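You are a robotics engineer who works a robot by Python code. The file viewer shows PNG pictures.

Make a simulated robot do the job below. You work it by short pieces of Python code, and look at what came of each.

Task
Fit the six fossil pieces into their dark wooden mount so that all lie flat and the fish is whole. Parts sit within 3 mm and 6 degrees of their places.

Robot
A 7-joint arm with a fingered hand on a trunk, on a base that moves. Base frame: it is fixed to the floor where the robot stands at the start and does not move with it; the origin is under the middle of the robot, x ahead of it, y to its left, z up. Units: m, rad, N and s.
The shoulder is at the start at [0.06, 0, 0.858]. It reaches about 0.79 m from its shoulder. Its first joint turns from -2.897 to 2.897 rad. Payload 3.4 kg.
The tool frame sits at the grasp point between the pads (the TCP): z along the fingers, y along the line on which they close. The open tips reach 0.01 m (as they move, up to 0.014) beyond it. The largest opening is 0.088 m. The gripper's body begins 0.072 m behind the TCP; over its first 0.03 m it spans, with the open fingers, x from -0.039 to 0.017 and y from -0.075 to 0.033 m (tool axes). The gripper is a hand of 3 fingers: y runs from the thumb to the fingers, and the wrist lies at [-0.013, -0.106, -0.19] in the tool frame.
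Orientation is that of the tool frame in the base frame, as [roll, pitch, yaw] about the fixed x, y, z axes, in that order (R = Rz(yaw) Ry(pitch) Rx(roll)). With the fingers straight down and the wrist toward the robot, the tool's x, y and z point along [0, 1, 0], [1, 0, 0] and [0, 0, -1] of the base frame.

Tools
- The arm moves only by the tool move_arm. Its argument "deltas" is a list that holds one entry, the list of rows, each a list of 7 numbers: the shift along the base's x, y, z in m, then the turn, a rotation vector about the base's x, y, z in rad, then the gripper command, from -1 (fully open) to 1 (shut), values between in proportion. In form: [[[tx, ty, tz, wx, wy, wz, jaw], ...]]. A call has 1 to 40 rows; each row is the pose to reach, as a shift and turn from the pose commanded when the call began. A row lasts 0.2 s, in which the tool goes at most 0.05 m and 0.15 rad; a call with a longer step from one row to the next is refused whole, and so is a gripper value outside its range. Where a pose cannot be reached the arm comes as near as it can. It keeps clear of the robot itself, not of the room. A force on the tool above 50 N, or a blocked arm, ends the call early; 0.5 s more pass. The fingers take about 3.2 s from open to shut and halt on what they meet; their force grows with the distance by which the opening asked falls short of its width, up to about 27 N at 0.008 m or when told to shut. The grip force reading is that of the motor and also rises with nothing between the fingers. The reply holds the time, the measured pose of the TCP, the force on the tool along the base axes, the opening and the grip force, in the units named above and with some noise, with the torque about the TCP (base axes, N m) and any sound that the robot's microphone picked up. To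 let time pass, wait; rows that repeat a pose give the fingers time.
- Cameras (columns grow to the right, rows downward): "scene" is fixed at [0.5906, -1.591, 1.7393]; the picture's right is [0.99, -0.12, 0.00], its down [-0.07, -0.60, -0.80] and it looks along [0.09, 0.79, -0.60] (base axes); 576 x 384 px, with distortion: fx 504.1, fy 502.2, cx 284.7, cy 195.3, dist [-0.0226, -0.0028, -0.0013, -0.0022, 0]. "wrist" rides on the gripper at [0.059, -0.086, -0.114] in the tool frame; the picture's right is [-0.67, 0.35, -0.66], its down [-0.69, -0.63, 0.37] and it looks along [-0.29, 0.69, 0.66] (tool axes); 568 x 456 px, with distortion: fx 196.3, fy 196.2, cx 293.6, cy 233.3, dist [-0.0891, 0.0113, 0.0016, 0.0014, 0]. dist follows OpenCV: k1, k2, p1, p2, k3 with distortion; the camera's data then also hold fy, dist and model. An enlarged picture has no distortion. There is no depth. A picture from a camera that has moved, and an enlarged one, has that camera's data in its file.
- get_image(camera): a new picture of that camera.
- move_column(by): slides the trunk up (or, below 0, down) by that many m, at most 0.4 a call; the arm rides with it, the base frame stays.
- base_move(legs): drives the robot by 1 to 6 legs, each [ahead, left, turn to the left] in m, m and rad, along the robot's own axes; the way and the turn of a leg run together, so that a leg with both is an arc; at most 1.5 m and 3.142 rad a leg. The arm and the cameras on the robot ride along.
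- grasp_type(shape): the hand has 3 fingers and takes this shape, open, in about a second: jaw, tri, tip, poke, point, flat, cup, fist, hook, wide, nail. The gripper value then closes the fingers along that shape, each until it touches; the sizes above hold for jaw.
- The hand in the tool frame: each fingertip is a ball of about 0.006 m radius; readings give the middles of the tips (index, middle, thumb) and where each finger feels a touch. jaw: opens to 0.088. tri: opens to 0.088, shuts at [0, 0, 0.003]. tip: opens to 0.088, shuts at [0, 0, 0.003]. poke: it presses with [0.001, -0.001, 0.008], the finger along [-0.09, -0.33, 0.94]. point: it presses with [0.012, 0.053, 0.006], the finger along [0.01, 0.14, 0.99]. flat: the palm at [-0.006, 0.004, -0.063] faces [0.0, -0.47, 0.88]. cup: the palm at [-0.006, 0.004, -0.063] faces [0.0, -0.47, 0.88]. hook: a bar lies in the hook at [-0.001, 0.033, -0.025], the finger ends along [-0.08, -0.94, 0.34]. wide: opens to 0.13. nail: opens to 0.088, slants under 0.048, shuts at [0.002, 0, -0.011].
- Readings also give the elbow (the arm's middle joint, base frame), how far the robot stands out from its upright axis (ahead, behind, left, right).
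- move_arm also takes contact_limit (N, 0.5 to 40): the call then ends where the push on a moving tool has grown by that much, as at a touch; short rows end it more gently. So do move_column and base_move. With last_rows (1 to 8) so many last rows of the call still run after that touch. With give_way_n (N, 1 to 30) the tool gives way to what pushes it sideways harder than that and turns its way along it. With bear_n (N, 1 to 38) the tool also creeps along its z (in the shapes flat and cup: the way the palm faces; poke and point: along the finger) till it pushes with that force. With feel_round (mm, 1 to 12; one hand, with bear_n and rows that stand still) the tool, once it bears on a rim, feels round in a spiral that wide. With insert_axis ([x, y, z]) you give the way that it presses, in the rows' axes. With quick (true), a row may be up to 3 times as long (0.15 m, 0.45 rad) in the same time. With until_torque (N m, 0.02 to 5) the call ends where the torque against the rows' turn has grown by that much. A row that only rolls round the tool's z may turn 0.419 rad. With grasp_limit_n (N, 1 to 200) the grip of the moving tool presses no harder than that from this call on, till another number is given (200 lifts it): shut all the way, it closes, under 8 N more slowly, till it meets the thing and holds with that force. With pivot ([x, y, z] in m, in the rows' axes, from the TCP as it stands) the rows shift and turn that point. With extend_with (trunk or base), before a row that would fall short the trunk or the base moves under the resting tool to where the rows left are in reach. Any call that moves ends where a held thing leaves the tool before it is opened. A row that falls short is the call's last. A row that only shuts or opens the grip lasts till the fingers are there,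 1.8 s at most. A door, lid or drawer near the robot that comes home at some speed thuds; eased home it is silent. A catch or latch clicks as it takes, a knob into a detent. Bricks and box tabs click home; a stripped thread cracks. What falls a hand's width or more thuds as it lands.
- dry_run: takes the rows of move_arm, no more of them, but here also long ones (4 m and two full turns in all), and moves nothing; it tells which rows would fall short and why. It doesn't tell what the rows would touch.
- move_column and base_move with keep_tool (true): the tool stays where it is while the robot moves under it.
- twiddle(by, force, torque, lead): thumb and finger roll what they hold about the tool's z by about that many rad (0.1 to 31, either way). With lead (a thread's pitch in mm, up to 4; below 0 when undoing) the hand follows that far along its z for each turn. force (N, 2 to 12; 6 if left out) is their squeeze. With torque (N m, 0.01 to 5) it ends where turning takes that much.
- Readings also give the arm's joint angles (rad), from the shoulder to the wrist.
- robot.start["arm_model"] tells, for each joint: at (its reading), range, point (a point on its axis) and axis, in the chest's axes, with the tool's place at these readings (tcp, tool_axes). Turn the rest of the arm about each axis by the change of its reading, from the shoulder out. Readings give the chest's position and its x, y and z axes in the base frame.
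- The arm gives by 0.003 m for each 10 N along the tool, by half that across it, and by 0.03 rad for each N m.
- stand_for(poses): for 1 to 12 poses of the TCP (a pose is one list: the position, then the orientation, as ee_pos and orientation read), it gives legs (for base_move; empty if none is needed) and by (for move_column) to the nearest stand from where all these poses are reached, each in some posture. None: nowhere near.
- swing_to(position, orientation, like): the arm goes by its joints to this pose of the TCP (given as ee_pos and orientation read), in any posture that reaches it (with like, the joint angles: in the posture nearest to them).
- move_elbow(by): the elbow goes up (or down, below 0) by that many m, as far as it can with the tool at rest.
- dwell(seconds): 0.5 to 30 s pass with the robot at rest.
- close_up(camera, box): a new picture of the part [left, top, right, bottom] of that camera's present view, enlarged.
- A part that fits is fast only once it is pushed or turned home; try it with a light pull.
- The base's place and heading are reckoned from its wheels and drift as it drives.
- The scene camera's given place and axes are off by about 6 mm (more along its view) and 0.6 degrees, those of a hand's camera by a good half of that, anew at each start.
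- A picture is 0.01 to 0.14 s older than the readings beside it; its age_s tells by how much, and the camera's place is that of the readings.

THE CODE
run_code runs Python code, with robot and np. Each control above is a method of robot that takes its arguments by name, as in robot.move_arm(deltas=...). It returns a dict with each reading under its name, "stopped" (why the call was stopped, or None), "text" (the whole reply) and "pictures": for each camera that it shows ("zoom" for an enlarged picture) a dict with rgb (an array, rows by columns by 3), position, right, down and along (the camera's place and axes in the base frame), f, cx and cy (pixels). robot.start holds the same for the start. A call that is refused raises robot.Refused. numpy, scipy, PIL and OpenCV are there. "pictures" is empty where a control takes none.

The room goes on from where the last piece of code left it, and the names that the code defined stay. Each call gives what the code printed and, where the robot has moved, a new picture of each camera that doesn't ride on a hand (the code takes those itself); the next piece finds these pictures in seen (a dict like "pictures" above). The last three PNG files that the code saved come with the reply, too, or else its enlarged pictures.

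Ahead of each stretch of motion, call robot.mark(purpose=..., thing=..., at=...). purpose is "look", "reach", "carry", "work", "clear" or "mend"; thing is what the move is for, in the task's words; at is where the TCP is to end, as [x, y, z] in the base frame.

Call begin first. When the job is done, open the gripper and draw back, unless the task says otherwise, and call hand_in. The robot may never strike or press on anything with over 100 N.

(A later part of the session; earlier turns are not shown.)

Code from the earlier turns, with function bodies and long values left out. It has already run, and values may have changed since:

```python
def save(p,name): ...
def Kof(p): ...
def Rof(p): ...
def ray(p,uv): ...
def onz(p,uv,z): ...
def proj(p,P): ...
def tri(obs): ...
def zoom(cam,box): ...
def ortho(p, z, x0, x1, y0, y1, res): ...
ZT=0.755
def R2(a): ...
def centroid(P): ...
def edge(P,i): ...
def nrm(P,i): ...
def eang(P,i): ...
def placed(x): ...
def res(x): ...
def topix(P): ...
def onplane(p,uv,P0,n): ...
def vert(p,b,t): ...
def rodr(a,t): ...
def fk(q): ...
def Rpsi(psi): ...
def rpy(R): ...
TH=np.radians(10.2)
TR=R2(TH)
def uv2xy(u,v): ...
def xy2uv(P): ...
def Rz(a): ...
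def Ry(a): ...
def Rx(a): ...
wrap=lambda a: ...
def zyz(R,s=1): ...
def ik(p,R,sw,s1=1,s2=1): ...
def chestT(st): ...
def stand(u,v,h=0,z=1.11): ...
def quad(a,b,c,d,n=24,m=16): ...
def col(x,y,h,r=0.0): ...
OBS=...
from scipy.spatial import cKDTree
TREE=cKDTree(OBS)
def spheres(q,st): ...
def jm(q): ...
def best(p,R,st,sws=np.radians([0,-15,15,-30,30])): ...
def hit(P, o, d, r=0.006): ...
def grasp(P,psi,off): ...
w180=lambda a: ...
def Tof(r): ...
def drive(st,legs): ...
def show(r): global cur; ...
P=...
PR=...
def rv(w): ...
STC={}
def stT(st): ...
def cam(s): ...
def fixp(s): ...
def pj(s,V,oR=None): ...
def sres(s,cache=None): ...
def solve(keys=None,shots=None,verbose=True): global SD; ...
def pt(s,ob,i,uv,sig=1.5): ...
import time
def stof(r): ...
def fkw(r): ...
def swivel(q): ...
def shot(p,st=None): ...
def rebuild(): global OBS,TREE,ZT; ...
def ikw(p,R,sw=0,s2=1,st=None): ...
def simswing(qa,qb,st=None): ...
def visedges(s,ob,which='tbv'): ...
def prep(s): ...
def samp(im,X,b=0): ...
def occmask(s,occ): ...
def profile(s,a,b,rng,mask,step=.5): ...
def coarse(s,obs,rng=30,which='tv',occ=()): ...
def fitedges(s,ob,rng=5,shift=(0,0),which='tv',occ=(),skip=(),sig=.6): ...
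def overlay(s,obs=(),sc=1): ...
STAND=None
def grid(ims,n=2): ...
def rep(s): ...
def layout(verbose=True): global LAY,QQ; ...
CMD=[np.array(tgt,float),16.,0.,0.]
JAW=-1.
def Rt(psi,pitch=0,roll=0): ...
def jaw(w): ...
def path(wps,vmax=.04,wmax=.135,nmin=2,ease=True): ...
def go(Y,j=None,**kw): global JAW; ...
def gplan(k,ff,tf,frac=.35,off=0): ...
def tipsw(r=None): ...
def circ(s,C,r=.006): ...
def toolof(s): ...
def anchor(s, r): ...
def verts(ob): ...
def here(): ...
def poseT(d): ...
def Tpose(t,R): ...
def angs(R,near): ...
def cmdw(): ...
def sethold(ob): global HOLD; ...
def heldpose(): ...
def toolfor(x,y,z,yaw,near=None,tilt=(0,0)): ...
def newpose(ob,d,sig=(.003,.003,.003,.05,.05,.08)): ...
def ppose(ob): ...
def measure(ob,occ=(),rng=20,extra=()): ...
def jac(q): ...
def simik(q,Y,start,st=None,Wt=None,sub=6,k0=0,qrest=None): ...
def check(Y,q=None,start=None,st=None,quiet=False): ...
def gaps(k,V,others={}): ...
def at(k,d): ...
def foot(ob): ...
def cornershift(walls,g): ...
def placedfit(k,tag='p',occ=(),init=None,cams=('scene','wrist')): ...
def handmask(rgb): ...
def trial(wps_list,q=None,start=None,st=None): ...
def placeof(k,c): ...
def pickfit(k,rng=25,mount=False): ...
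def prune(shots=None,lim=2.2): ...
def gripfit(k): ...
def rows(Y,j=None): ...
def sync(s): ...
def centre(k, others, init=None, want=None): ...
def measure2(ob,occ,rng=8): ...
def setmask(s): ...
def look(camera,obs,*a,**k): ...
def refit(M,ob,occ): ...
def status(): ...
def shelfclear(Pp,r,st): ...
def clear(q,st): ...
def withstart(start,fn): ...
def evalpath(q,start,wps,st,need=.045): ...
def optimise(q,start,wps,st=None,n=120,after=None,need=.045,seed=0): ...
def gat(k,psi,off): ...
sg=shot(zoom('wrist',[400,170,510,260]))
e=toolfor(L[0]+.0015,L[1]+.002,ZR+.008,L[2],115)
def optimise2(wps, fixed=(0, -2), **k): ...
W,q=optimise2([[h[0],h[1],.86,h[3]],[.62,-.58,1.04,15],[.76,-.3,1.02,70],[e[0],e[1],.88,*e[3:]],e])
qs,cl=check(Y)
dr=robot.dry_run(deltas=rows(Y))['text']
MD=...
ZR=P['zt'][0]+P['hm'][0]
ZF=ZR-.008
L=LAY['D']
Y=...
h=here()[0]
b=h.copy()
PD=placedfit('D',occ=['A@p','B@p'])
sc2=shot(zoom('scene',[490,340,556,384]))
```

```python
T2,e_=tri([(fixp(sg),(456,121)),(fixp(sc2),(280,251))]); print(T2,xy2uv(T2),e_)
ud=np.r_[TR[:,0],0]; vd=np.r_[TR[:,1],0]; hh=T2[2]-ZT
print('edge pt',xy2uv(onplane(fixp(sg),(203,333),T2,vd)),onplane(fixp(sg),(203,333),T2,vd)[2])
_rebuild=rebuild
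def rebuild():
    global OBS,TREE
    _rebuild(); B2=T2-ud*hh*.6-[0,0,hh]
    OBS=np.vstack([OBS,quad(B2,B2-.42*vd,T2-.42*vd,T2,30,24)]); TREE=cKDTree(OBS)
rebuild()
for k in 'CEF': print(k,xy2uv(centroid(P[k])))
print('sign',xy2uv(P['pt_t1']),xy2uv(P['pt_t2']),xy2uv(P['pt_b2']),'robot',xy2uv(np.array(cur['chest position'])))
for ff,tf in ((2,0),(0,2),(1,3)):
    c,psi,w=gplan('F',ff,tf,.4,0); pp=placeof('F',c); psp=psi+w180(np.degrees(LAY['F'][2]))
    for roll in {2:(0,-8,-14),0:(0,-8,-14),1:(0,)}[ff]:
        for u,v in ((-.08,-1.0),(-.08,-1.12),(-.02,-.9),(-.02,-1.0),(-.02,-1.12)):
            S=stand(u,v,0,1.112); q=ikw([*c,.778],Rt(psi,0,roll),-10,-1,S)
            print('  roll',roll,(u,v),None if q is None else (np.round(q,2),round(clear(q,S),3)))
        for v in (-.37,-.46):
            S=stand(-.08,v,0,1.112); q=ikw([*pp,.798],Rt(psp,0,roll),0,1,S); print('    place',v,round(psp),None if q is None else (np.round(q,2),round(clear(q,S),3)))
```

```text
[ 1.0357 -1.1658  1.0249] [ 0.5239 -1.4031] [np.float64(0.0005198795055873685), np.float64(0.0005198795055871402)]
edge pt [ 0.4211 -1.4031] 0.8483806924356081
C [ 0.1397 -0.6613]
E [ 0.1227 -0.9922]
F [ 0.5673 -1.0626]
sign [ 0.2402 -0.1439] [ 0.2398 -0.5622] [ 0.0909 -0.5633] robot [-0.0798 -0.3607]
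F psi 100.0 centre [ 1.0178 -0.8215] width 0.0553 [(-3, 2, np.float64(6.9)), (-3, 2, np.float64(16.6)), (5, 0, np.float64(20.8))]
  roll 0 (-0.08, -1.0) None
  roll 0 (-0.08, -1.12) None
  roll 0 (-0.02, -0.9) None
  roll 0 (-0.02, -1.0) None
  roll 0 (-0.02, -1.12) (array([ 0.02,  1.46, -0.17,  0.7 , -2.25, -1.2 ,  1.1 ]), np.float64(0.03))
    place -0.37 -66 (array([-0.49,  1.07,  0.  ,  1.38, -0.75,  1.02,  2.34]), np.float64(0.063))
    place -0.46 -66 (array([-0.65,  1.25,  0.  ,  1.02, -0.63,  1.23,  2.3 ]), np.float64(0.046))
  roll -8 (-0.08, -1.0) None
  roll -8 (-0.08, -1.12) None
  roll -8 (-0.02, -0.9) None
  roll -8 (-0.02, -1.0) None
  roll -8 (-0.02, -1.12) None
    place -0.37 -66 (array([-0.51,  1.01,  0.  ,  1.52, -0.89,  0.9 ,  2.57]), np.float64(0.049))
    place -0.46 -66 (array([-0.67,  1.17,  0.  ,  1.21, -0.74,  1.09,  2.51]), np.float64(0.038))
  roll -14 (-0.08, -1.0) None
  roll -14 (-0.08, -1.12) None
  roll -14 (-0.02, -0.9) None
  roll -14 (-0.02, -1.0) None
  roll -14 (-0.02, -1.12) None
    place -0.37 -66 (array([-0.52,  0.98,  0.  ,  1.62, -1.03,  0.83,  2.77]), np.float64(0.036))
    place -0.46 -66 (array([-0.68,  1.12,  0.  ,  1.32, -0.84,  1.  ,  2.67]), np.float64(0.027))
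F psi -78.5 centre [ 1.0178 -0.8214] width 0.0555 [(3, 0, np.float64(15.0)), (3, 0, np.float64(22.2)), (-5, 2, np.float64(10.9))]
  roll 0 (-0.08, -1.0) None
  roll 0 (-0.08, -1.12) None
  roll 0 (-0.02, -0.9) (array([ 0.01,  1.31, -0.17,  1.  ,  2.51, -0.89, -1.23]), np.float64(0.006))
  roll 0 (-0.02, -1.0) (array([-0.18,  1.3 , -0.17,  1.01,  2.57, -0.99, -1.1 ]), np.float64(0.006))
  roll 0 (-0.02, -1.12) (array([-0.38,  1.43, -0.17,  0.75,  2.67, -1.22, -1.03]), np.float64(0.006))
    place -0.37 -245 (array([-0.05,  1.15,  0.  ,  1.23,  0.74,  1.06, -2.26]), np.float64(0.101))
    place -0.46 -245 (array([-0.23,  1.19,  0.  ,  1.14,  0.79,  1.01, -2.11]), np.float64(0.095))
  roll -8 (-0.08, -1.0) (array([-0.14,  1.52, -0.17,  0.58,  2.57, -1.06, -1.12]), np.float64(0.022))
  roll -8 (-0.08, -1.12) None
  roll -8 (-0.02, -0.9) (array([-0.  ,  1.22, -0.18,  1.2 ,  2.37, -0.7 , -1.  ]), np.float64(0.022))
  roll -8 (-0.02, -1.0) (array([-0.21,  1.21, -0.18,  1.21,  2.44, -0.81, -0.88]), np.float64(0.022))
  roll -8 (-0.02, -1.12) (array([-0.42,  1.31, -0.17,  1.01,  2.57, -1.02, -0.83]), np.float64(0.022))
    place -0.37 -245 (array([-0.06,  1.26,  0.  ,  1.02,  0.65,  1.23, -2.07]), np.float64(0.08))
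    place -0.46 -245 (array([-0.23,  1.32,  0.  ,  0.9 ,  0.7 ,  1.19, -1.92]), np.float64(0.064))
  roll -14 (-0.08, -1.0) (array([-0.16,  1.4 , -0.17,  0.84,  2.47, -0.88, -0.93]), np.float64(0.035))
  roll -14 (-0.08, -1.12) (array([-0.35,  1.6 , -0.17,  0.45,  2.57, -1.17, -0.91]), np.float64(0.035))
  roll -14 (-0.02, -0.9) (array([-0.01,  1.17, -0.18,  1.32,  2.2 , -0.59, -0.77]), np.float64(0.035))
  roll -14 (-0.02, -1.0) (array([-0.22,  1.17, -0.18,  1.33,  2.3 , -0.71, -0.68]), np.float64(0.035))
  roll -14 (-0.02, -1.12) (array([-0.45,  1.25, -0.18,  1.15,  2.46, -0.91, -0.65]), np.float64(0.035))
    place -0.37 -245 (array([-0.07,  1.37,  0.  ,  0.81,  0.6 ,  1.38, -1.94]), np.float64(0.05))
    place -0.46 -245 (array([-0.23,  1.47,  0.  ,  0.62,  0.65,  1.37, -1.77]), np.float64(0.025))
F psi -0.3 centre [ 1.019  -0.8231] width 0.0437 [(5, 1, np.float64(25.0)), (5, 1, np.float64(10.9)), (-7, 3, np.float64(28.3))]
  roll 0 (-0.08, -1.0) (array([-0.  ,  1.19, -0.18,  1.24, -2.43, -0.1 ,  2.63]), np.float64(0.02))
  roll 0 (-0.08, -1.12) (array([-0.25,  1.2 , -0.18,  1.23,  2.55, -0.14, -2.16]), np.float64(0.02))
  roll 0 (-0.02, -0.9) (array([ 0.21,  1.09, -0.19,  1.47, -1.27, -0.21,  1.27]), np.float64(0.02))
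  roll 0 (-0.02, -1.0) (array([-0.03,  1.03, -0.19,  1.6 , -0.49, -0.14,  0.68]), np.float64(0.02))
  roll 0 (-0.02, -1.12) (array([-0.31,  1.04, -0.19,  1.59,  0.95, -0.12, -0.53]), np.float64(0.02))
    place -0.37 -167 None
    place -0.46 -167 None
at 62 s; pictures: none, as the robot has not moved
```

```python
def moved(pose,sa,sb):
    ca,Ra=chestT(sa); cb,Rb=chestT(sb); return [*(Rb@Ra.T@(np.array(pose[:3])-ca)+cb),pose[3]+np.degrees(sb[2]-sa[2]),*pose[4:]]
Sa=stof(cur); hd=np.degrees(Sa[2]-TH); SF=stand(-.03,-1.09,hd,1.112)
c,psi,w=gplan('F',2,0,.4,-.002); pp=placeof('F',c); psp=psi+w180(np.degrees(LAY['F'][2])); RO=6
CARRY=False; up=[*uv2xy(.42,-.26),.95,psi,0,RO]
q=trial([[up]]); s=moved(up,Sa,SF); print('after drive',xy2uv(np.array(s)))
q=trial([[[*c,.93,psi,0,RO],[*c,.82,psi,0,RO]],[[*c,.778,psi,0,RO]]],q,s,SF); qF=q; CARRY=True
for v2 in (-.37,-.46):
    S2=stand(-.08,v2,hd,1.112)
    for uu,zz in ((.44,.96),(.44,1.0)):
        print('--- stand',v2,uu,zz)
        over=[*uv2xy(uu,-.26),zz,psp,0,RO]; e=moved(over,S2,SF)
        q=trial([[[*c,.9,psi,0,RO],[*uv2xy(.48,-1.0),zz,20,0,RO],e]],qF,[*c,.778,psi,0,RO],SF)
        q=trial([[[*pp,.825,psp,0,RO]],[[*pp,.798,psp,0,RO]]],q,over,S2)
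```

```text
F psi 100.0 centre [ 1.0198 -0.8211] width 0.0550 [(-3, 2, np.float64(8.9)), (-3, 2, np.float64(14.6)), (5, 0, np.float64(18.8))]
5 rows; swivel [-13, -12, -12, -12, -11]
 clear [97, 88, 84, 86, 89] jm 0.71 minq4 1.61 maxdq 0.09 end [-0.28  0.61 -0.35  1.69 -2.13 -1.07  0.92] tcp clear 0.131
after drive [ 0.4698 -0.9893]
7 rows; swivel [-12, -14, -16, -17, -18, -18, -18]
 clear [126, 113, 87, 66, 53, 49, 48] jm 0.74 minq4 0.88 maxdq 0.18 end [-0.01  1.3  -0.32  0.88 -2.08 -1.21  0.93] tcp clear 0.115
3 rows; swivel [-18, -18, -18]
 clear [48, 48, 48] jm 0.62 minq4 0.77 maxdq 0.07 end [ 0.01  1.44 -0.31  0.77 -2.07 -1.18  0.92] tcp clear 0.117
--- stand -0.37 0.44 0.96
25 rows; swivel [-18, -18, -17, -16, -15, -15, -14, -13, -12, -12, -12, -15, -21, -30, -40, -49, -57, -64, -69, -73, -76, -79, -80, -81, -82]
 clear [44, 46, 51, 59, 67, 75, 80, 83, 85, 87, 88, 89, 91, 93, 95, 97, 100, 104, 107, 108, 108, 108, 107, 97, 92] jm -1.36 minq4 0.82 maxdq 0.31 end [-1.19  1.42 -1.52  1.33 -2.37 -1.41  4.36] tcp clear 0.112
5 rows; swivel [-82, -82, -82, -82, -82]
 clear [79, 56, 28, 7, -4] jm -1.51 minq4 1.31 maxdq 0.06 end [-1.2   1.63 -1.34  1.31 -2.24 -1.25  4.51] tcp clear 0.158
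2 rows; swivel [-82, -83]
 clear [-12, -19] jm -1.55 minq4 1.27 maxdq 0.02 end [-1.18  1.68 -1.31  1.27 -2.22 -1.22  4.55] tcp clear 0.151
--- stand -0.37 0.44 1.0
25 rows; swivel [-18, -18, -17, -16, -16, -15, -14, -13, -12, -12, -13, -16, -22, -30, -38, -46, -54, -60, -65, -69, -73, -75, -77, -79, -79]
 clear [44, 46, 51, 58, 66, 74, 80, 83, 85, 87, 88, 89, 91, 93, 95, 97, 100, 103, 107, 112, 116, 121, 109, 97, 92] jm -1.34 minq4 0.82 maxdq 0.29 end [-1.18  1.33 -1.53  1.3  -2.45 -1.46  4.35] tcp clear 0.113
6 rows; swivel [-79, -79, -79, -80, -80, -80]
 clear [111, 89, 61, 33, 11, 0] jm -1.53 minq4 1.31 maxdq 0.06 end [-1.19  1.61 -1.31  1.31 -2.29 -1.23  4.53] tcp clear 0.158
2 rows; swivel [-80, -80]
 clear [-9, -16] jm -1.56 minq4 1.27 maxdq 0.03 end [-1.17  1.66 -1.28  1.27 -2.27 -1.2   4.56] tcp clear 0.151
--- stand -0.46 0.44 0.96
25 rows; swivel [-18, -18, -17, -16, -15, -15, -14, -13, -12, -12, -12, -16, -23, -33, -44, -53, -61, -67, -72, -76, -78, -80, -82, -82, -83]
 clear [44, 46, 51, 59, 67, 75, 80, 83, 85, 87, 88, 89, 91, 93, 95, 97, 100, 100, 100, 101, 102, 103, 105, 97, 92] jm -1.59 minq4 0.82 maxdq 0.32 end [-1.14  1.45 -1.49  0.96 -2.37 -1.62  4.59] tcp clear 0.112
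5 rows; swivel [-83, -83, -83, -83, -83]
 clear [73, 51, 22, 0, -11] jm -1.76 minq4 0.92 maxdq 0.06 end [-1.14  1.67 -1.37  0.92 -2.27 -1.46  4.76] tcp clear 0.158
2 rows; swivel [-83, -83]
 clear [-20, -26] jm -1.80 minq4 0.86 maxdq 0.03 end [-1.11  1.72 -1.35  0.86 -2.25 -1.44  4.8 ] tcp clear 0.151
--- stand -0.46 0.44 1.0
25 rows; swivel [-18, -18, -17, -16, -16, -15, -14, -13, -12, -12, -13, -17, -24, -32, -42, -50, -58, -64, -68, -72, -75, -77, -79, -80, -80]
 clear [44, 46, 51, 58, 66, 75, 80, 83, 85, 87, 88, 89, 91, 93, 95, 97, 100, 103, 107, 112, 116, 121, 109, 97, 92] jm -1.57 minq4 0.82 maxdq 0.30 end [-1.12  1.36 -1.49  0.92 -2.44 -1.68  4.58] tcp clear 0.113
6 rows; swivel [-80, -80, -80, -80, -80, -80]
 clear [103, 82, 54, 25, 3, -9] jm -1.77 minq4 0.92 maxdq 0.07 end [-1.13  1.65 -1.34  0.92 -2.31 -1.45  4.77] tcp clear 0.158
2 rows; swivel [-80, -80]
 clear [-17, -24] jm -1.81 minq4 0.86 maxdq 0.03 end [-1.1   1.7  -1.32  0.86 -2.29 -1.43  4.81] tcp clear 0.151
at 62 s; pictures: none, as the robot has not moved
```

```python
def chain(q,start,legs,st,need=.045):
    cost=0
    for wps in legs:
        c_,Y,qs,cl=evalpath(q,start,wps,st,need); cost+=c_; q=qs[-1]; start=list(Y[-1])
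    return cost+.3*abs(swivel(q))
t=time.time()
cE,psE,wE=gplan('E',2,5,.4,.002); pE=placeof('E',cE); pspE=psE+w180(np.degrees(LAY['E'][2]))
cC,psC,wC=gplan('C',1,3,.45,0); pC=placeof('C',cC); pspC=psC+w180(np.degrees(LAY['C'][2]))
S2=stand(-.08,-.455,hd,1.112); S3=stand(-.08,-.365,hd,1.112)
over=[*uv2xy(.43,-.27),.95,psp,0,RO]; e=moved(over,S2,SF); CARRY=True
legsF=[[[*pp,.825,psp,0,RO]],[[*pp,.798,psp,0,RO]]]
WF,q=optimise2([[*c,.86,psi,0,RO],[*uv2xy(.46,-1.04),.92,40,0,RO],[*uv2xy(.46,-1.0),.92,-10,0,RO],e],fixed=(0,),st=SF,q=qF,start=[*c,.778,psi,0,RO],after=lambda q,y:chain(q,over,legsF,S2),need=.045)
print(np.round(WF,3)); q=trial(legsF+[[[*pp,.845,psp,0,RO]]],q,over,S2); CARRY=False
WE,q=optimise2([[.75,-.1,.97,-60],[.74,-.45,1.05,-20],[*cE,.95,psE],[*cE,.82,psE]],fixed=(),st=S2,q=q,start=[*pp,.845,psp,0,RO],after=lambda q,y:chain(q,y,[[[*cE,.778,psE]]],S2))
q=trial([[[*cE,.778,psE]]],q,WE[-1],S2); CARRY=True; qE=q
WE2,q=optimise2([[*cE,.86,psE],[.68,-.6,1.05,0],[.76,-.25,1.02,0],[*pE,.88,pspE],[*pE,.825,pspE]],st=S2,q=q,start=[*cE,.778,psE],after=lambda q,y:chain(q,y,[[[*pE,.798,pspE]]],S2),need=.045)
q=trial([[[*pE,.798,pspE]]],q,WE2[-1],S2); print(time.time()-t)
```

```text
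E psi -3.6 centre [ 0.5711 -0.8307] width 0.0591 [(1, 2, np.float64(12.9)), (1, 2, np.float64(3.8)), (-2, 5, np.float64(23.7))]
C psi 7.4 centre [ 0.5272 -0.5036] width 0.0579 [(10, 1, np.float64(16.4)), (10, 1, np.float64(10.3)), (-12, 3, np.float64(21.5))]
cost 0.80 rows 23 minclear 0.044 jm 0.53 swivel -17..-2 end -3 [-0.64  0.91 -0.08  1.12 -0.51  1.47  2.02]
[[  1.02   -0.821   0.86  100.029   0.      6.   ]
 [  0.968  -0.785   0.919  76.352   0.      6.   ]
 [  0.898  -0.747   0.906   4.032   0.      6.   ]
 [  0.904  -0.683   0.95  -66.149   0.      6.   ]]
5 rows; swivel [-3, -3, -4, -4, -4]
 clear [136, 116, 92, 73, 63] jm 0.56 minq4 0.95 maxdq 0.10 end [-0.66  1.24 -0.07  0.95 -0.51  1.35  2.14] tcp clear 0.158
2 rows; swivel [-4, -4]
 clear [55, 46] jm 0.67 minq4 0.89 maxdq 0.04 end [-0.66  1.32 -0.07  0.89 -0.51  1.33  2.15] tcp clear 0.151
3 rows; swivel [-4, -4, -3]
 clear [54, 68, 75] jm 0.64 minq4 0.92 maxdq 0.07 end [-0.67  1.18 -0.07  0.98 -0.51  1.37  2.12] tcp clear 0.154
cost 1.37 rows 26 minclear 0.057 jm 0.61 swivel -3..1 end 0 [ 1.5   1.21  0.02  1.01  0.82  0.88 -1.79]
3 rows; swivel [1, 1, 2]
 clear [54, 52, 53] jm 0.72 minq4 0.92 maxdq 0.06 end [ 1.5   1.34  0.03  0.92  0.82  0.85 -1.81] tcp clear 0.119
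cost 3.45 rows 26 minclear 0.031 jm 0.39 swivel -5..32 end 32 [-0.14  1.02  0.65  1.67 -1.79  0.81  1.98]
2 rows; swivel [32, 33]
 clear [28, 25] jm 0.91 minq4 1.63 maxdq 0.04 end [-0.16  1.1   0.62  1.63 -1.85  0.8   2.03] tcp clear 0.148
16.554206609725952
at 62 s; pictures: none, as the robot has not moved
```

```python
CARRY=False
robot.mark(purpose='reach',thing='fossil piece with the eye',at=[float(c[0]),float(c[1]),0.778])
go(path([up]),jaw(.072))
def basego(legs,name):
    global STAND
    sa=stof(cur); ra=cur; r=robot.base_move(legs=legs); show(r); sb=stof(cur)
    m=moved(list(here()[0]),sa,sb); CMD[0]=np.array(m[:3]); CMD[1]=m[3]
    prev=stT(STAND); STC[name]=np.array([sb[0],sb[1],0.]); d0=prev[0]@STC[name]+prev[1]-STC[name]
    P[name]=np.array([d0[0],d0[1],np.arctan2(prev[0][1,0],prev[0][0,0])]); PR[name]=(P[name].copy(),np.array([.015,.015,.02])); STAND=name
    print('stand uv',xy2uv(np.array(sb[:2])),'heading',np.degrees(sb[2]-TH),'cmd err',np.array(r['ee_pos'])-CMD[0])
basego([[0,-0.42,0],[0.05,-0.31,0]],'stF')
Wf=robot.get_image(camera='wrist')['pictures']['wrist']; sF0=look('wrist',['F'],1.8); save(grid([Wf['rgb'],overlay(sF0,['F'])]),'a.png')
```

```text
time_s: 63.5
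ee_pos: [0.7313, -0.0617, 0.9493]
orientation: [-3.139, 0.106, -2.964]
ft_force: [0.3, -0.6, 0.6]
moment: [-0.03, 0.01, -0.05]
gripper_width: 0.0726
grasp_force: 0.1
shape: jaw
fingertips: [[0.0053, 0.0408, 0.0032], [-0.0088, 0.0418, 0.0028], [0.0002, -0.0434, 0.0028]]
joint angles: [-0.281, 0.607, -0.36, 1.686, -2.124, -1.077, 0.915]
elbow: [0.4793, -0.1735, 1.3075]
joints allow a turn about the tool's z of: [1.222, -4.538]
trunk travel left (down, up): [-0.587, 0.003]
robot x, y, heading: [0.2598, -0.2488, 0.175]
stands out: [0.547, 0.277, 0.265, 0.269]
chest position: [0.2569, -0.2468, 1.1124]
chest axes: [[0.9852, 0.1714, 0.0], [-0.1714, 0.9852, -0.0006], [-0.0002, 0.0006, 1.0]]
err mm [ 0.3 -2.5 -0.7] deg [-0.13 -0.1   0.13] swivel -12 clear 0.089
time_s: 67.9
ee_pos: [0.9034, -0.7792, 0.9501]
orientation: [-3.139, 0.106, -2.964]
ft_force: [0.1, -0.2, 0.2]
moment: [0.01, 0.02, 0.01]
gripper_width: 0.0726
grasp_force: 0.0
shape: jaw
fingertips: [[0.0053, 0.0408, 0.0032], [-0.0088, 0.0418, 0.0028], [0.0002, -0.0434, 0.0028]]
joint angles: [-0.281, 0.607, -0.36, 1.686, -2.126, -1.077, 0.915]
elbow: [0.6514, -0.8909, 1.3078]
trunk travel left (down, up): [-0.586, 0.004]
robot x, y, heading: [0.4289, -0.967, 0.173]
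stands out: [0.547, 0.272, 0.276, 0.276]
chest position: [0.4309, -0.9655, 1.114]
chest axes: [[0.9853, 0.1707, 0.0001], [-0.1707, 0.9853, -0.0012], [-0.0003, 0.0011, 1.0]]
stand uv [-0.0359 -1.0988] heading -0.37125355244522557 cmd err [-0.0017 -0.0009 -0.0015]
at 68 s; pictures: scene, a.png
```

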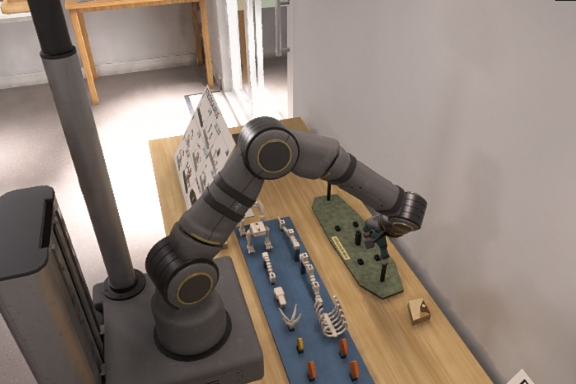

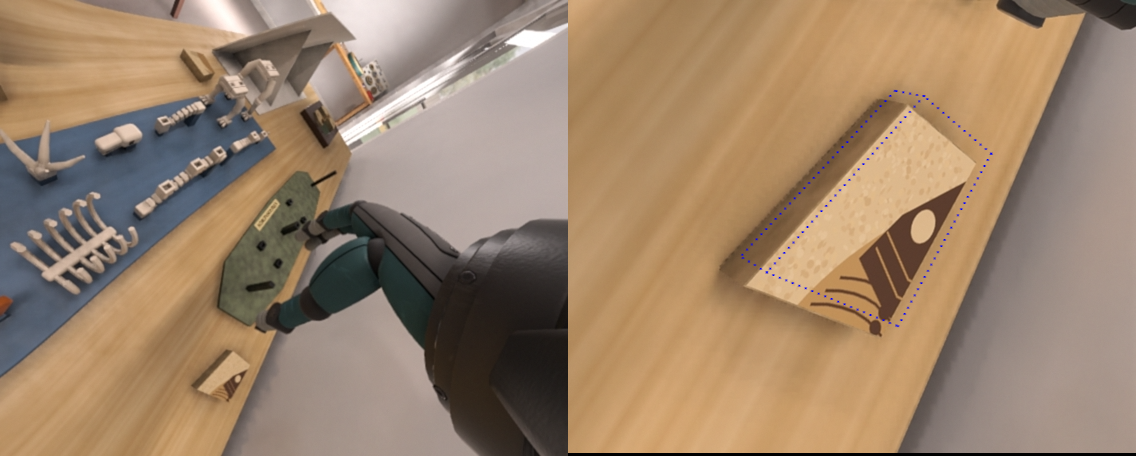

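```python
anchor(sF0,cur); sh=coarse(sF0,['F'],35,'t'); print(sh); fitedges(sF0,'F',6,sh,'t')
sC1=look('wrist',['C'],1.6); sh=coarse(sC1,['C'],35,'t'); print(sh); fitedges(sC1,'C',4,sh,'t')
solve(['stF',sF0['id']],[sF0,sC1]); solve(verbose=False); print(P['stF'],SD['stF']); rep(sF0); rep(sC1)
def odo(x,y,z,psi,pitch=0,roll=0):
    Rs,ts=stT(STAND); return [*(Rs.T@(np.array([x,y,z])-ts)),psi-np.degrees(np.arctan2(Rs[1,0],Rs[0,0])),pitch,roll]
def stof(r):
    c=np.array(r['chest position']); a=r['chest axes'][0]; return (c[0],c[1],np.arctan2(a[1],a[0]),c[2])
_clear=clear
def clear(q,st):
    Rs,ts=stT(STAND); c=Rs@np.array([st[0],st[1],0])+ts
    return _clear(q,(c[0],c[1],st[2]+np.arctan2(Rs[1,0],Rs[0,0]),st[3]))
sync(sF0); c,psi,w=gplan('F',2,0,.4,-.002)
Y=path([odo(*c,.90,psi,0,RO),odo(*c,.82,psi,0,RO)]); qs,cl=check(Y); dr=robot.dry_run(deltas=rows(np.vstack([Y,[odo(*c,.778,psi,0,RO)]])))['text']; print(dr)
save(grid([overlay(sF0),overlay(sC1)]),'b.png')
if cl.min()>.03 and dr.startswith('every') and np.abs(P['stF'][:2]).max()<.015:
    go(Y); sF=pickfit('F',25); solve(verbose=False); rep(sF); save(overlay(sF,sc=2),'a.png'); print(P['stF'],P[sF['id']])
```

```text
[-16.   7.]
[-14.  -8.]
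rms per shot [0.62, 0.87]
[0.0029 0.0032 0.0028] [0.0015 0.0017 0.0027]
F 0 1 [-0.2 -0.2]; F 1 2 [-0.  -0.2]; F 2 3 [-0.3 -0.2]; F 3 0 [-0.1 -0.2]; 
C 0 1 [-0. -0.]; C 1 2 [-0.3 -0.1]; C 2 3 [0.1 0.1]; C 3 0 [-1.   0.2]; 
F psi 100.0 centre [ 1.0197 -0.8211] width 0.0548 [(-3, 2, np.float64(8.9)), (-3, 2, np.float64(14.5)), (5, 0, np.float64(18.8))]
7 rows; swivel [-12, -14, -15, -17, -18, -18, -18]
 clear [125, 109, 90, 72, 56, 49, 48] jm 0.74 minq4 0.86 maxdq 0.17 end [-0.02  1.32 -0.32  0.86 -2.07 -1.21  0.94] tcp clear 0.112
every row is in reach
fingertips at the last pose, as now bent (base frame): [[1.005, -0.786, 0.773], [1.019, -0.784, 0.775], [1.024, -0.869, 0.775]]
time_s: 69.8
ee_pos: [1.0185, -0.8264, 0.8184]
orientation: [-3.139, 0.104, -2.964]
ft_force: [0.1, 0.6, 0.3]
moment: [0.02, 0.03, 0.01]
gripper_width: 0.0726
grasp_force: 0.1
shape: jaw
fingertips: [[0.0053, 0.0408, 0.0032], [-0.0088, 0.0418, 0.0028], [0.0002, -0.0434, 0.0028]]
joint angles: [-0.023, 1.323, -0.337, 0.846, -2.063, -1.22, 0.946]
elbow: [0.7489, -0.9156, 1.1437]
joints allow a turn about the tool's z of: [3.491, -0.175]
trunk travel left (down, up): [-0.586, 0.004]
robot x, y, heading: [0.4288, -0.9668, 0.173]
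stands out: [0.65, 0.272, 0.276, 0.276]
chest position: [0.4314, -0.9659, 1.114]
chest axes: [[0.9853, 0.1707, -0.0002], [-0.1707, 0.9853, -0.0005], [0.0001, 0.0005, 1.0]]
err mm [ 1.3 -0.4 -1.6] deg [-0.15  0.01  0.36] swivel -19 clear 0.047
shift [-7. -1.]
F 0 1 [ 0.4 -0.4]; F 1 2 [-0.1 -0.2]; F 2 3 [0.2 0. ]; F 3 0 [-0.3  0.1]; 
[0.0035 0.0044 0.002 ] [ 0.0008 -0.0002  0.0007  0.0001  0.0025  0.0001]
at 70 s; pictures: scene, b.png, a.png
```

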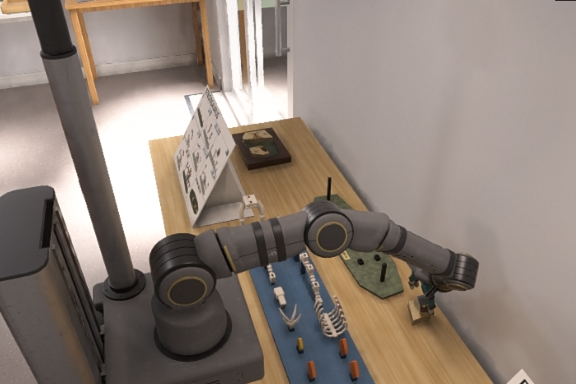

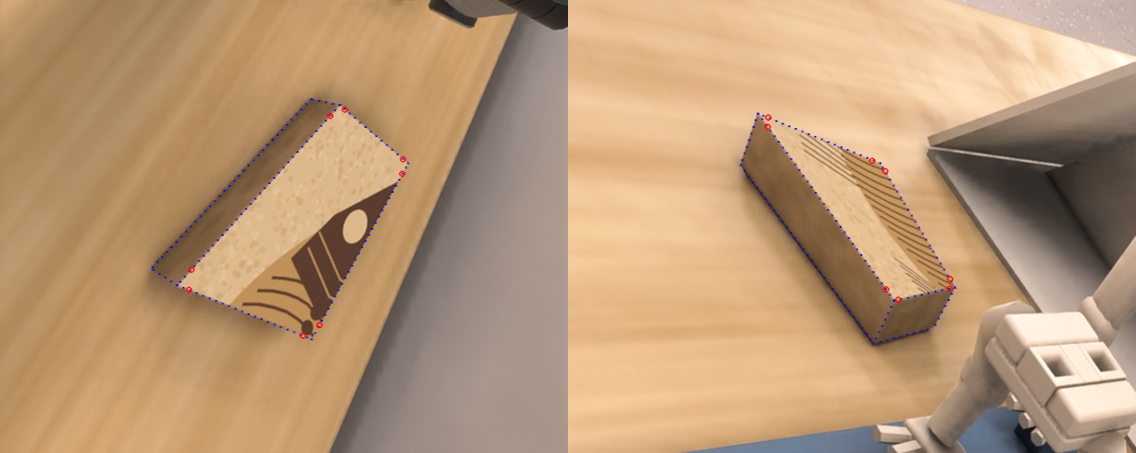

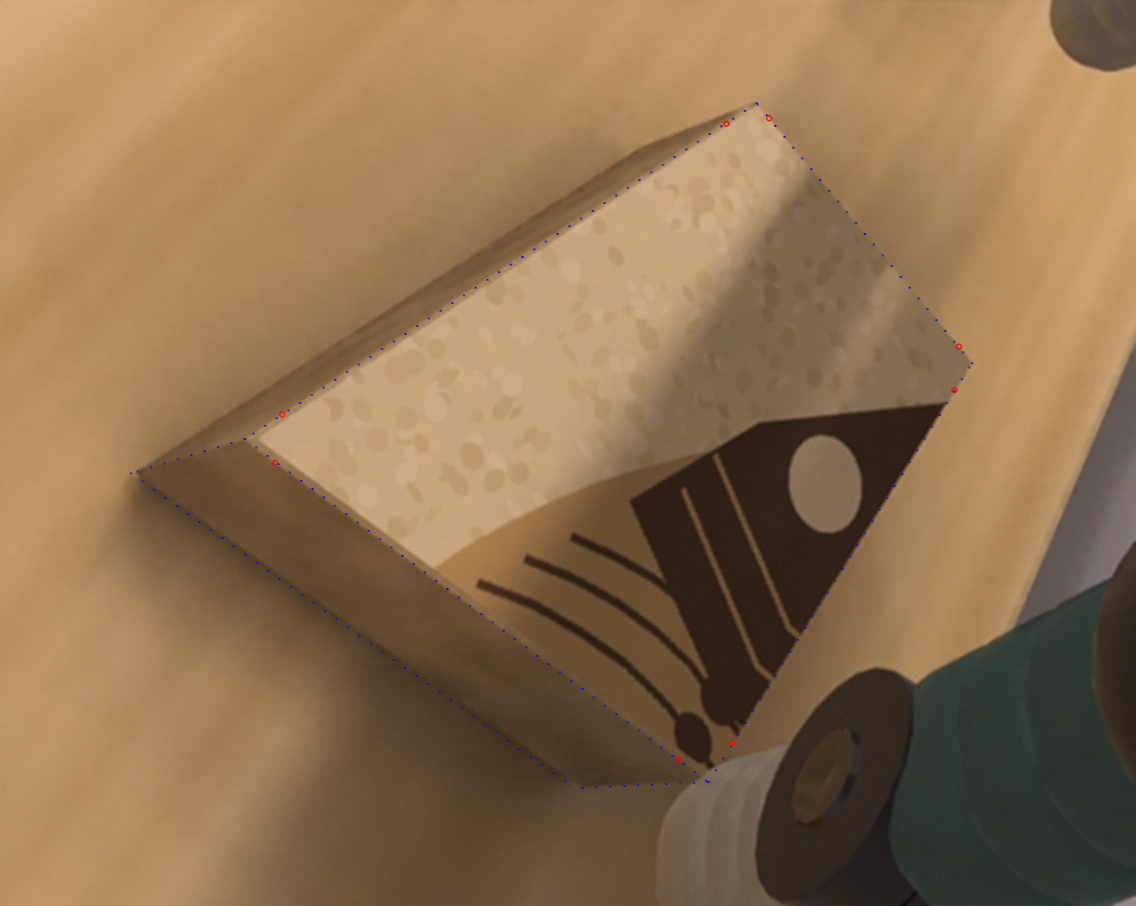

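```python
sync(sF); c,psi,w=gplan('F',2,0,.4,-.001)
Y=path([odo(*c,.7778,psi,0,RO)],vmax=.016); Y=np.vstack([Y,Y[-1:]])
go(Y,np.r_[[JAW]*(len(Y)-1),1.],grasp_limit_n=10)
GF=gripfit('F'); sync(GF[0]); sethold('F@g')
```

```text
F psi 100.1 centre [ 1.0186 -0.8213] width 0.0549 [(-3, 2, np.float64(7.7)), (-3, 2, np.float64(15.5)), (5, 0, np.float64(19.8))]
time_s: 72.8
ee_pos: [1.0137, -0.8268, 0.7774]
orientation: [-3.139, 0.106, -2.964]
ft_force: [-0.4, 0.5, -0.4]
moment: [-0.04, -0.04, 0.01]
gripper_width: 0.0504
grasp_force: 10.0
shape: jaw
fingertips: [[0.006, 0.0307, 0.0037], [-0.0083, 0.0304, 0.0026], [-0.0002, -0.0317, 0.0036]]
touch: [[0.0053, 0.0274, 0.0031], [-0.0079, 0.0268, 0.0025], [-0.0001, -0.0286, 0.0034]]
joint angles: [-0.01, 1.431, -0.328, 0.778, -2.042, -1.18, 0.918]
elbow: [0.753, -0.9205, 1.1182]
joints allow a turn about the tool's z of: [3.316, -0.175]
trunk travel left (down, up): [-0.586, 0.004]
robot x, y, heading: [0.4288, -0.9668, 0.173]
stands out: [0.647, 0.272, 0.276, 0.276]
chest position: [0.4314, -0.9659, 1.114]
chest axes: [[0.9853, 0.1707, -0.0003], [-0.1707, 0.9853, -0.0005], [0.0002, 0.0005, 1.0]]
err mm [-1.7  0.1 -0.4] deg [-0.13 -0.1   0.2 ] swivel -19 clear 0.050
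rms per shot [1.72, 0.15]
F@g [ 1.0165 -0.8234  0.7613] [ 0.84  2.29 -0.24] sd [0.33 0.89 0.47] [0.47 0.52 0.19]
[ 1.0179 -0.8232] tool [ 1.0178 -0.8215  0.7776]
at 73 s; pictures: scene, a.png
```

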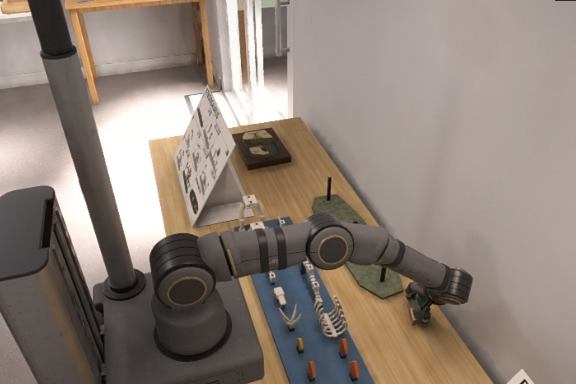

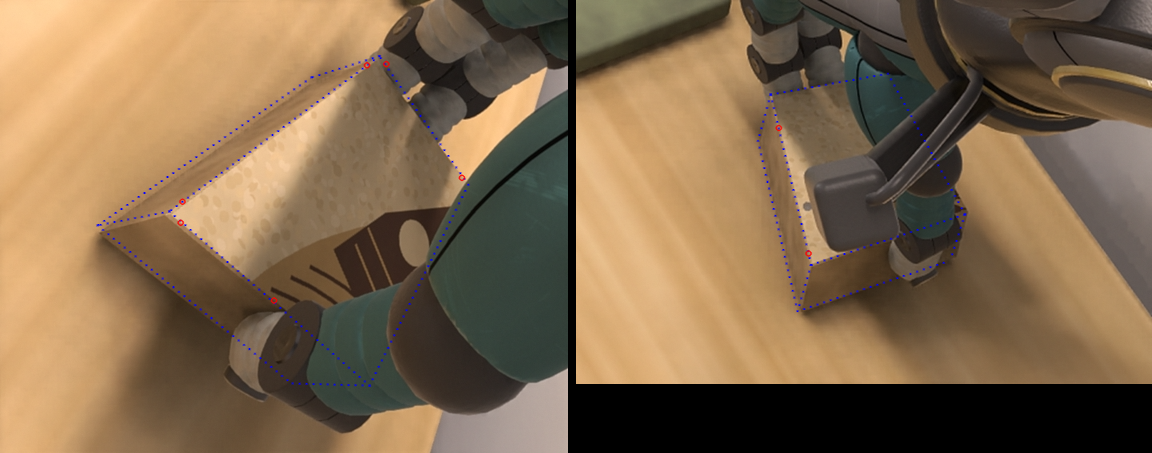

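```python
PR['F@g']=(PR['F@g'][0],np.array([.003,.003,.0005,.004,.004,.08])); solve(['F@g',GF[0]['id']],GF,False); fitedges(GF[0],'F@g',3,(0,0),'tbv'); solve(['F@g',GF[0]['id']],GF); prune(GF); ppose('F@g'); sync(GF[0]); sethold('F@g')
SF=stof(cur); S2=stand(-.083,-.455,np.degrees(SF[2]-TH),1.113); h=here()[0]
pp=placeof('F',c); psp=psi+w180(np.degrees(LAY['F'][2]))
over=[*uv2xy(.43,-.27),.95,psp,0,RO]; e=moved(over,S2,SF); CARRY=True
legsF=[[[*pp,.825,psp,0,RO]],[[*pp,.798,psp,0,RO]]]
WF,q=optimise2([[h[0],h[1],.85,*h[3:]],[.968,-.785,.925,76,0,RO],[.898,-.747,.915,4,0,RO],e],fixed=(0,),after=lambda q,y:chain(q,over,legsF,S2),need=.05,n=100)
Y=path(WF,vmax=.045,wmax=.14); qs,cl=check(Y); print(np.round(Y[:,:4],3)); print(np.round(qs[:,4:].T,2)); dr=robot.dry_run(deltas=rows(Y))['text']; print(dr)
if cl.min()>.04 and dr.startswith('every') and qs[-1,5]>0:
    robot.mark(purpose='carry',thing='fossil piece with the eye',at=[float(pp[0]),float(pp[1]),0.798]); go(Y)
```

```text
rms per shot [2.16, 0.6]
F@g [ 1.0173 -0.8239  0.7615] [-0.03  0.13 -0.2 ] sd [0.22 0.61 0.41] [0.18 0.19 0.14]
cost 67.43 rows 24 minclear 0.046 jm -1.58 swivel -76..-13 end -76 [-1.19  1.4  -1.4   1.1  -2.46 -1.52  4.58]
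25 rows; swivel [-19, -19, -18, -17, -16, -15, -14, -13, -13, -14, -16, -20, -25, -32, -40, -47, -54, -60, -65, -69, -72, -74, -76, -76, -77]
 clear [46, 49, 57, 67, 78, 87, 91, 88, 85, 80, 76, 71, 67, 65, 65, 67, 70, 76, 83, 91, 101, 108, 103, 99, 97] jm -1.58 minq4 0.84 maxdq 0.24 end [-1.19  1.4  -1.41  1.1  -2.45 -1.52  4.58] tcp clear 0.111
[[  1.014  -0.827   0.795  99.733]
 [  1.01   -0.824   0.829  98.036]
 [  1.002  -0.817   0.871  94.051]
 [  0.99   -0.809   0.909  88.706]
 [  0.977  -0.799   0.944  82.562]
 [  0.966  -0.79    0.972  75.369]
 [  0.96   -0.783   0.99   67.698]
 [  0.956  -0.778   1.002  59.934]
 [  0.954  -0.773   1.01   52.151]
 [  0.953  -0.77    1.014  44.366]
 [  0.953  -0.767   1.016  36.579]
 [  0.955  -0.764   1.016  28.793]
 [  0.956  -0.762   1.014  21.007]
 [  0.957  -0.759   1.011  13.22 ]
 [  0.956  -0.755   1.008   5.434]
 [  0.954  -0.75    1.004  -2.351]
 [  0.951  -0.745   1.    -10.136]
 [  0.947  -0.74    0.994 -17.919]
 [  0.942  -0.733   0.989 -25.701]
 [  0.937  -0.727   0.982 -33.48 ]
 [  0.93   -0.719   0.976 -41.255]
 [  0.923  -0.712   0.968 -49.027]
 [  0.914  -0.703   0.961 -56.793]
 [  0.907  -0.697   0.954 -63.002]
 [  0.904  -0.693   0.951 -66.104]]
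[[-2.04 -2.04 -2.03 -2.02 -2.02 -2.03 -2.04 -2.07 -2.12 -2.19 -2.27 -2.35 -2.4  -2.43 -2.44 -2.44 -2.45 -2.46 -2.47 -2.47 -2.48 -2.48 -2.47 -2.46 -2.45]
 [-1.18 -1.17 -1.13 -1.08 -1.01 -0.92 -0.82 -0.72 -0.62 -0.53 -0.46 -0.43 -0.43 -0.46 -0.51 -0.59 -0.68 -0.79 -0.9  -1.02 -1.14 -1.26 -1.38 -1.47 -1.52]
 [ 0.92  0.92  0.96  1.03  1.13  1.25  1.39  1.55  1.72  1.92  2.15  2.38  2.61  2.83  3.04  3.23  3.42  3.6   3.78  3.94  4.1   4.25  4.4   4.52  4.58]]
would fall short: row 17, 18, 19, 20, 21, 22, 23, 24, 25 (row 17: joint 7 at its end (1 is at the shoulder); short by 0.003 m and 0.07 rad; another posture of the arm reaches the last pose; with extend_with the robot looks for a place from which the rows are in reach)
fingertips at the last pose, as now bent (base frame): [[0.92, -0.719, 0.949], [0.907, -0.725, 0.95], [0.889, -0.663, 0.949]]
at 73 s; pictures: scene
```

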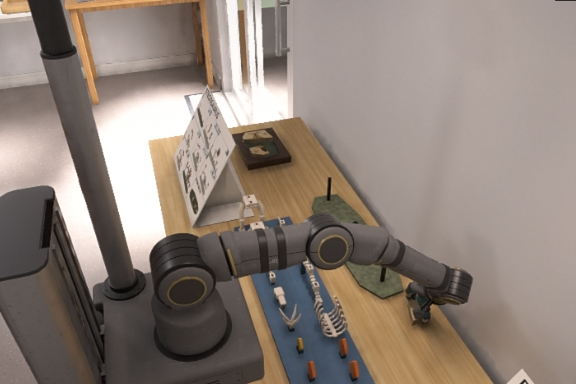

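```python
for u in (.36,.39,.42,.45,.48):
    row=[]
    for z in (.88,.90,.92,.95):
        W=[[h[0],h[1],.85,*h[3:]],[*uv2xy(u+.04,-1.05),z,70,0,RO],[*uv2xy(u,-1.02),z,0,0,RO],e]
        _,Y,qs,cl=evalpath(np.array(cur['joint angles']),list(h),W,SF)
        row.append('z%.2f q6 %5.2f sw %4d cl %3d dq %.2f'%(z,qs[-1,5],np.degrees(swivel(qs[-1])),cl.min()*1e3,np.abs(np.diff(qs,axis=0)).max()))
    print(u,' | '.join(row))
```

```text
0.36 z0.88 q6  1.51 sw  -75 cl  46 dq 0.34 | z0.90 q6  1.50 sw  -73 cl  47 dq 0.36 | z0.92 q6  1.50 sw  -71 cl  47 dq 0.49 | z0.95 q6  1.50 sw  -72 cl  47 dq 1.24
0.39 z0.88 q6  1.47 sw  -64 cl  46 dq 0.33 | z0.90 q6  1.45 sw  -60 cl  46 dq 0.33 | z0.92 q6  1.43 sw  -55 cl  46 dq 0.40 | z0.95 q6  1.41 sw  -29 cl  46 dq 0.36
0.42 z0.88 q6  1.43 sw  -53 cl  46 dq 0.31 | z0.90 q6  1.42 sw  -47 cl  46 dq 0.30 | z0.92 q6  1.41 sw  -39 cl  46 dq 0.32 | z0.95 q6 -1.57 sw  -85 cl  46 dq 0.42
0.45 z0.88 q6  1.41 sw  -42 cl  46 dq 0.28 | z0.90 q6  1.40 sw  -33 cl  46 dq 0.27 | z0.92 q6  1.42 sw  -17 cl  46 dq 0.26 | z0.95 q6 -1.56 sw  -83 cl  46 dq 0.39
0.48 z0.88 q6  1.41 sw  -27 cl  46 dq 0.24 | z0.90 q6  1.44 sw  -12 cl  46 dq 0.23 | z0.92 q6 -1.56 sw  -84 cl  46 dq 0.42 | z0.95 q6 -1.56 sw  -82 cl  46 dq 0.34
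at 73 s; pictures: none, as the robot has not moved
```

```python
W=[[h[0],h[1],.85,*h[3:]],[*uv2xy(.505,-1.05),.90,70,0,RO],[*uv2xy(.465,-1.02),.90,0,0,RO],e]
Y=path(W,vmax=.045,wmax=.135); qs,cl=check(Y); dr=robot.dry_run(deltas=rows(Y))['text']; print(dr); trial(legsF,qs[-1],over,S2)
if cl.min()>.04 and dr.startswith('every') and qs[-1,5]>0:
    robot.mark(purpose='carry',thing='fossil piece with the eye',at=[float(pp[0]),float(pp[1]),0.798]); go(Y)
    q=np.array(cur['joint angles'])
    print([ (round(v,2),round(clear(q,stand(u,v,-.4,1.113))*1e3)) for u,v in [(-.036,-1.1),(-.05,-1.0),(-.066,-.9),(-.083,-.8),(-.083,-.7),(-.083,-.6),(-.083,-.5),(-.083,-.44)]])
    trial(legsF,q,over,S2)
```

```text
25 rows; swivel [-19, -19, -17, -16, -15, -14, -13, -12, -11, -10, -9, -11, -14, -16, -17, -17, -17, -18, -18, -19, -20, -21, -22, -23, -23]
 clear [46, 51, 61, 68, 74, 78, 79, 80, 80, 79, 79, 78, 77, 75, 74, 74, 74, 75, 76, 78, 81, 85, 90, 95, 97] jm 0.50 minq4 0.84 maxdq 0.24 end [-0.87  0.98 -0.49  1.1  -0.19  1.41  1.86] tcp clear 0.104
every row is in reach
fingertips at the last pose, as now bent (base frame): [[0.92, -0.719, 0.949], [0.907, -0.725, 0.95], [0.889, -0.663, 0.949]]
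5 rows; swivel [-23, -23, -24, -24, -24]
 clear [128, 107, 82, 61, 51] jm 0.61 minq4 0.91 maxdq 0.09 end [-0.83  1.3  -0.43  0.91 -0.14  1.31  1.98] tcp clear 0.159
2 rows; swivel [-24, -25]
 clear [41, 32] jm 0.68 minq4 0.85 maxdq 0.04 end [-0.82  1.38 -0.43  0.85 -0.14  1.3   2.  ] tcp clear 0.152
time_s: 78.5
ee_pos: [0.9022, -0.6911, 0.9523]
orientation: [-3.139, 0.107, 0.42]
ft_force: [-0.2, -0.1, -1.2]
moment: [0.02, -0.02, 0.03]
gripper_width: 0.0504
grasp_force: 10.4
shape: jaw
fingertips: [[0.006, 0.0307, 0.0037], [-0.0083, 0.0304, 0.0026], [-0.0012, -0.032, 0.0034]]
touch: [[0.0052, 0.0268, 0.0033], [-0.0091, 0.0271, 0.0029], [0.0005, -0.0277, 0.0035]]
joint angles: [-0.864, 0.965, -0.489, 1.103, -0.197, 1.415, 1.859]
elbow: [0.6215, -0.7631, 1.2395]
joints allow a turn about the tool's z of: [0.524, -3.665]
trunk travel left (down, up): [-0.586, 0.004]
robot x, y, heading: [0.4288, -0.9668, 0.173]
stands out: [0.575, 0.272, 0.354, 0.276]
chest position: [0.4309, -0.9652, 1.1138]
chest axes: [[0.9853, 0.1707, 0.0], [-0.1707, 0.9853, -0.0012], [-0.0002, 0.0011, 1.0]]
err mm [-1.3  1.9  1.3] deg [0.08 0.18 0.15] swivel -23 clear 0.101
[(-1.1, 100), (-1.0, 112), (-0.9, 132), (-0.8, 96), (-0.7, 102), (-0.6, 141), (-0.5, 141), (-0.44, 141)]
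5 rows; swivel [-23, -23, -24, -24, -24]
 clear [128, 107, 82, 61, 51] jm 0.61 minq4 0.91 maxdq 0.09 end [-0.83  1.3  -0.43  0.91 -0.15  1.31  1.99] tcp clear 0.159
2 rows; swivel [-24, -24]
 clear [41, 32] jm 0.68 minq4 0.85 maxdq 0.04 end [-0.82  1.38 -0.42  0.85 -0.14  1.3   2.01] tcp clear 0.152
at 79 s; pictures: scene
```

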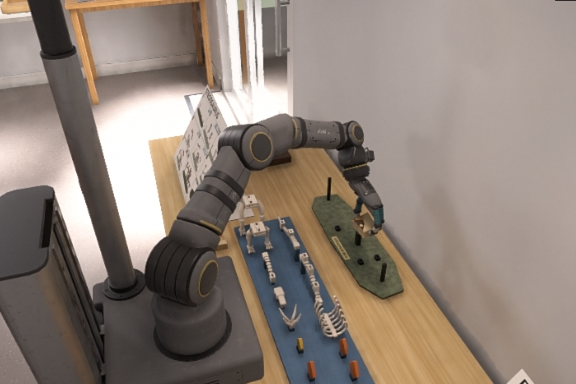

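```python
basego([[-0.052,0.28,0],[0,0.365,0]],'st2')
Wf=robot.get_image(camera='wrist')['pictures']['wrist']; sM=look('wrist',['O'],1.25); anchor(sM,cur)
PL=['A@p','B@p','D@p']; sh=coarse(sM,['O']+PL,30,'t'); print(sh)
fitedges(sM,'O',6,sh,'t',PL); solve(['st2',sM['id']],[sM]); fitedges(sM,'O',3,(0,0),'t',PL); fitedges(sM,'M',2,(0,0),'t',PL)
for o in PL: fitedges(sM,o,2,(0,0),'t')
solve(['st2',sM['id']],[sM]); rep(sM); print(P['st2'],SD['st2'])
save(grid([Wf['rgb'],overlay(sM)]),'a.png')
```

```text
time_s: 82.5
ee_pos: [0.7406, -0.0601, 0.9536]
orientation: [-3.137, 0.106, 0.424]
ft_force: [-0.5, -0.4, -0.4]
moment: [-0.03, -0.01, 0.02]
gripper_width: 0.0492
grasp_force: 10.1
shape: jaw
fingertips: [[0.0048, 0.0303, 0.003], [-0.0092, 0.0298, 0.0033], [0.0003, -0.033, 0.002]]
touch: [[0.0042, 0.0268, 0.0025], [-0.0078, 0.0256, 0.0025], [0.0, -0.029, 0.0019]]
joint angles: [-0.862, 0.963, -0.489, 1.103, -0.197, 1.414, 1.855]
elbow: [0.4629, -0.1335, 1.235]
trunk travel left (down, up): [-0.586, 0.004]
robot x, y, heading: [0.2671, -0.3344, 0.175]
stands out: [0.576, 0.273, 0.352, 0.28]
chest position: [0.2696, -0.3336, 1.1123]
chest axes: [[0.9848, 0.1735, 0.0], [-0.1735, 0.9848, -0.0005], [-0.0001, 0.0005, 1.0]]
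stand uv [-0.0827 -0.4483] heading -0.20828411268693023 cmd err [-0.0009 -0.0001  0.0041]
[-12.   8.]
rms per shot [0.35]
rms per shot [2.03]
O 0 1 [-0.2 -0.1]; O 1 2 [-0.5  0.6]; O 3 0 [1.  2.1]; M 0 1 [ 0. -0.]; M 2 3 [-0.   0.2]; M 3 4 [-0.1 -0.2]; A@p 0 1 [-0.5  0.2]; A@p 1 2 [-0.6 -0.1]; A@p 2 3 [0.8 1. ]; A@p 3 0 [-0.1  0. ]; B@p 0 1 [-0.5 -0.1]; B@p 1 2 [-0.6 -0.3]; B@p 2 3 [-0.3  0.1]; B@p 3 4 [1.  0.5]; B@p 5 0 [-0.8 -0.3]; D@p 0 1 [-0.  3.]; D@p 1 2 [0.2 1.2]; D@p 2 3 [4.5 4.6]; D@p 3 4 [-0.2  0.3]; D@p 4 5 [0.3 0.4]; D@p 5 0 [ 0.1 -0.2]; 
[-0.0015 -0.0016 -0.001 ] [0.0011 0.0013 0.0024]
at 82 s; pictures: scene, a.png
```

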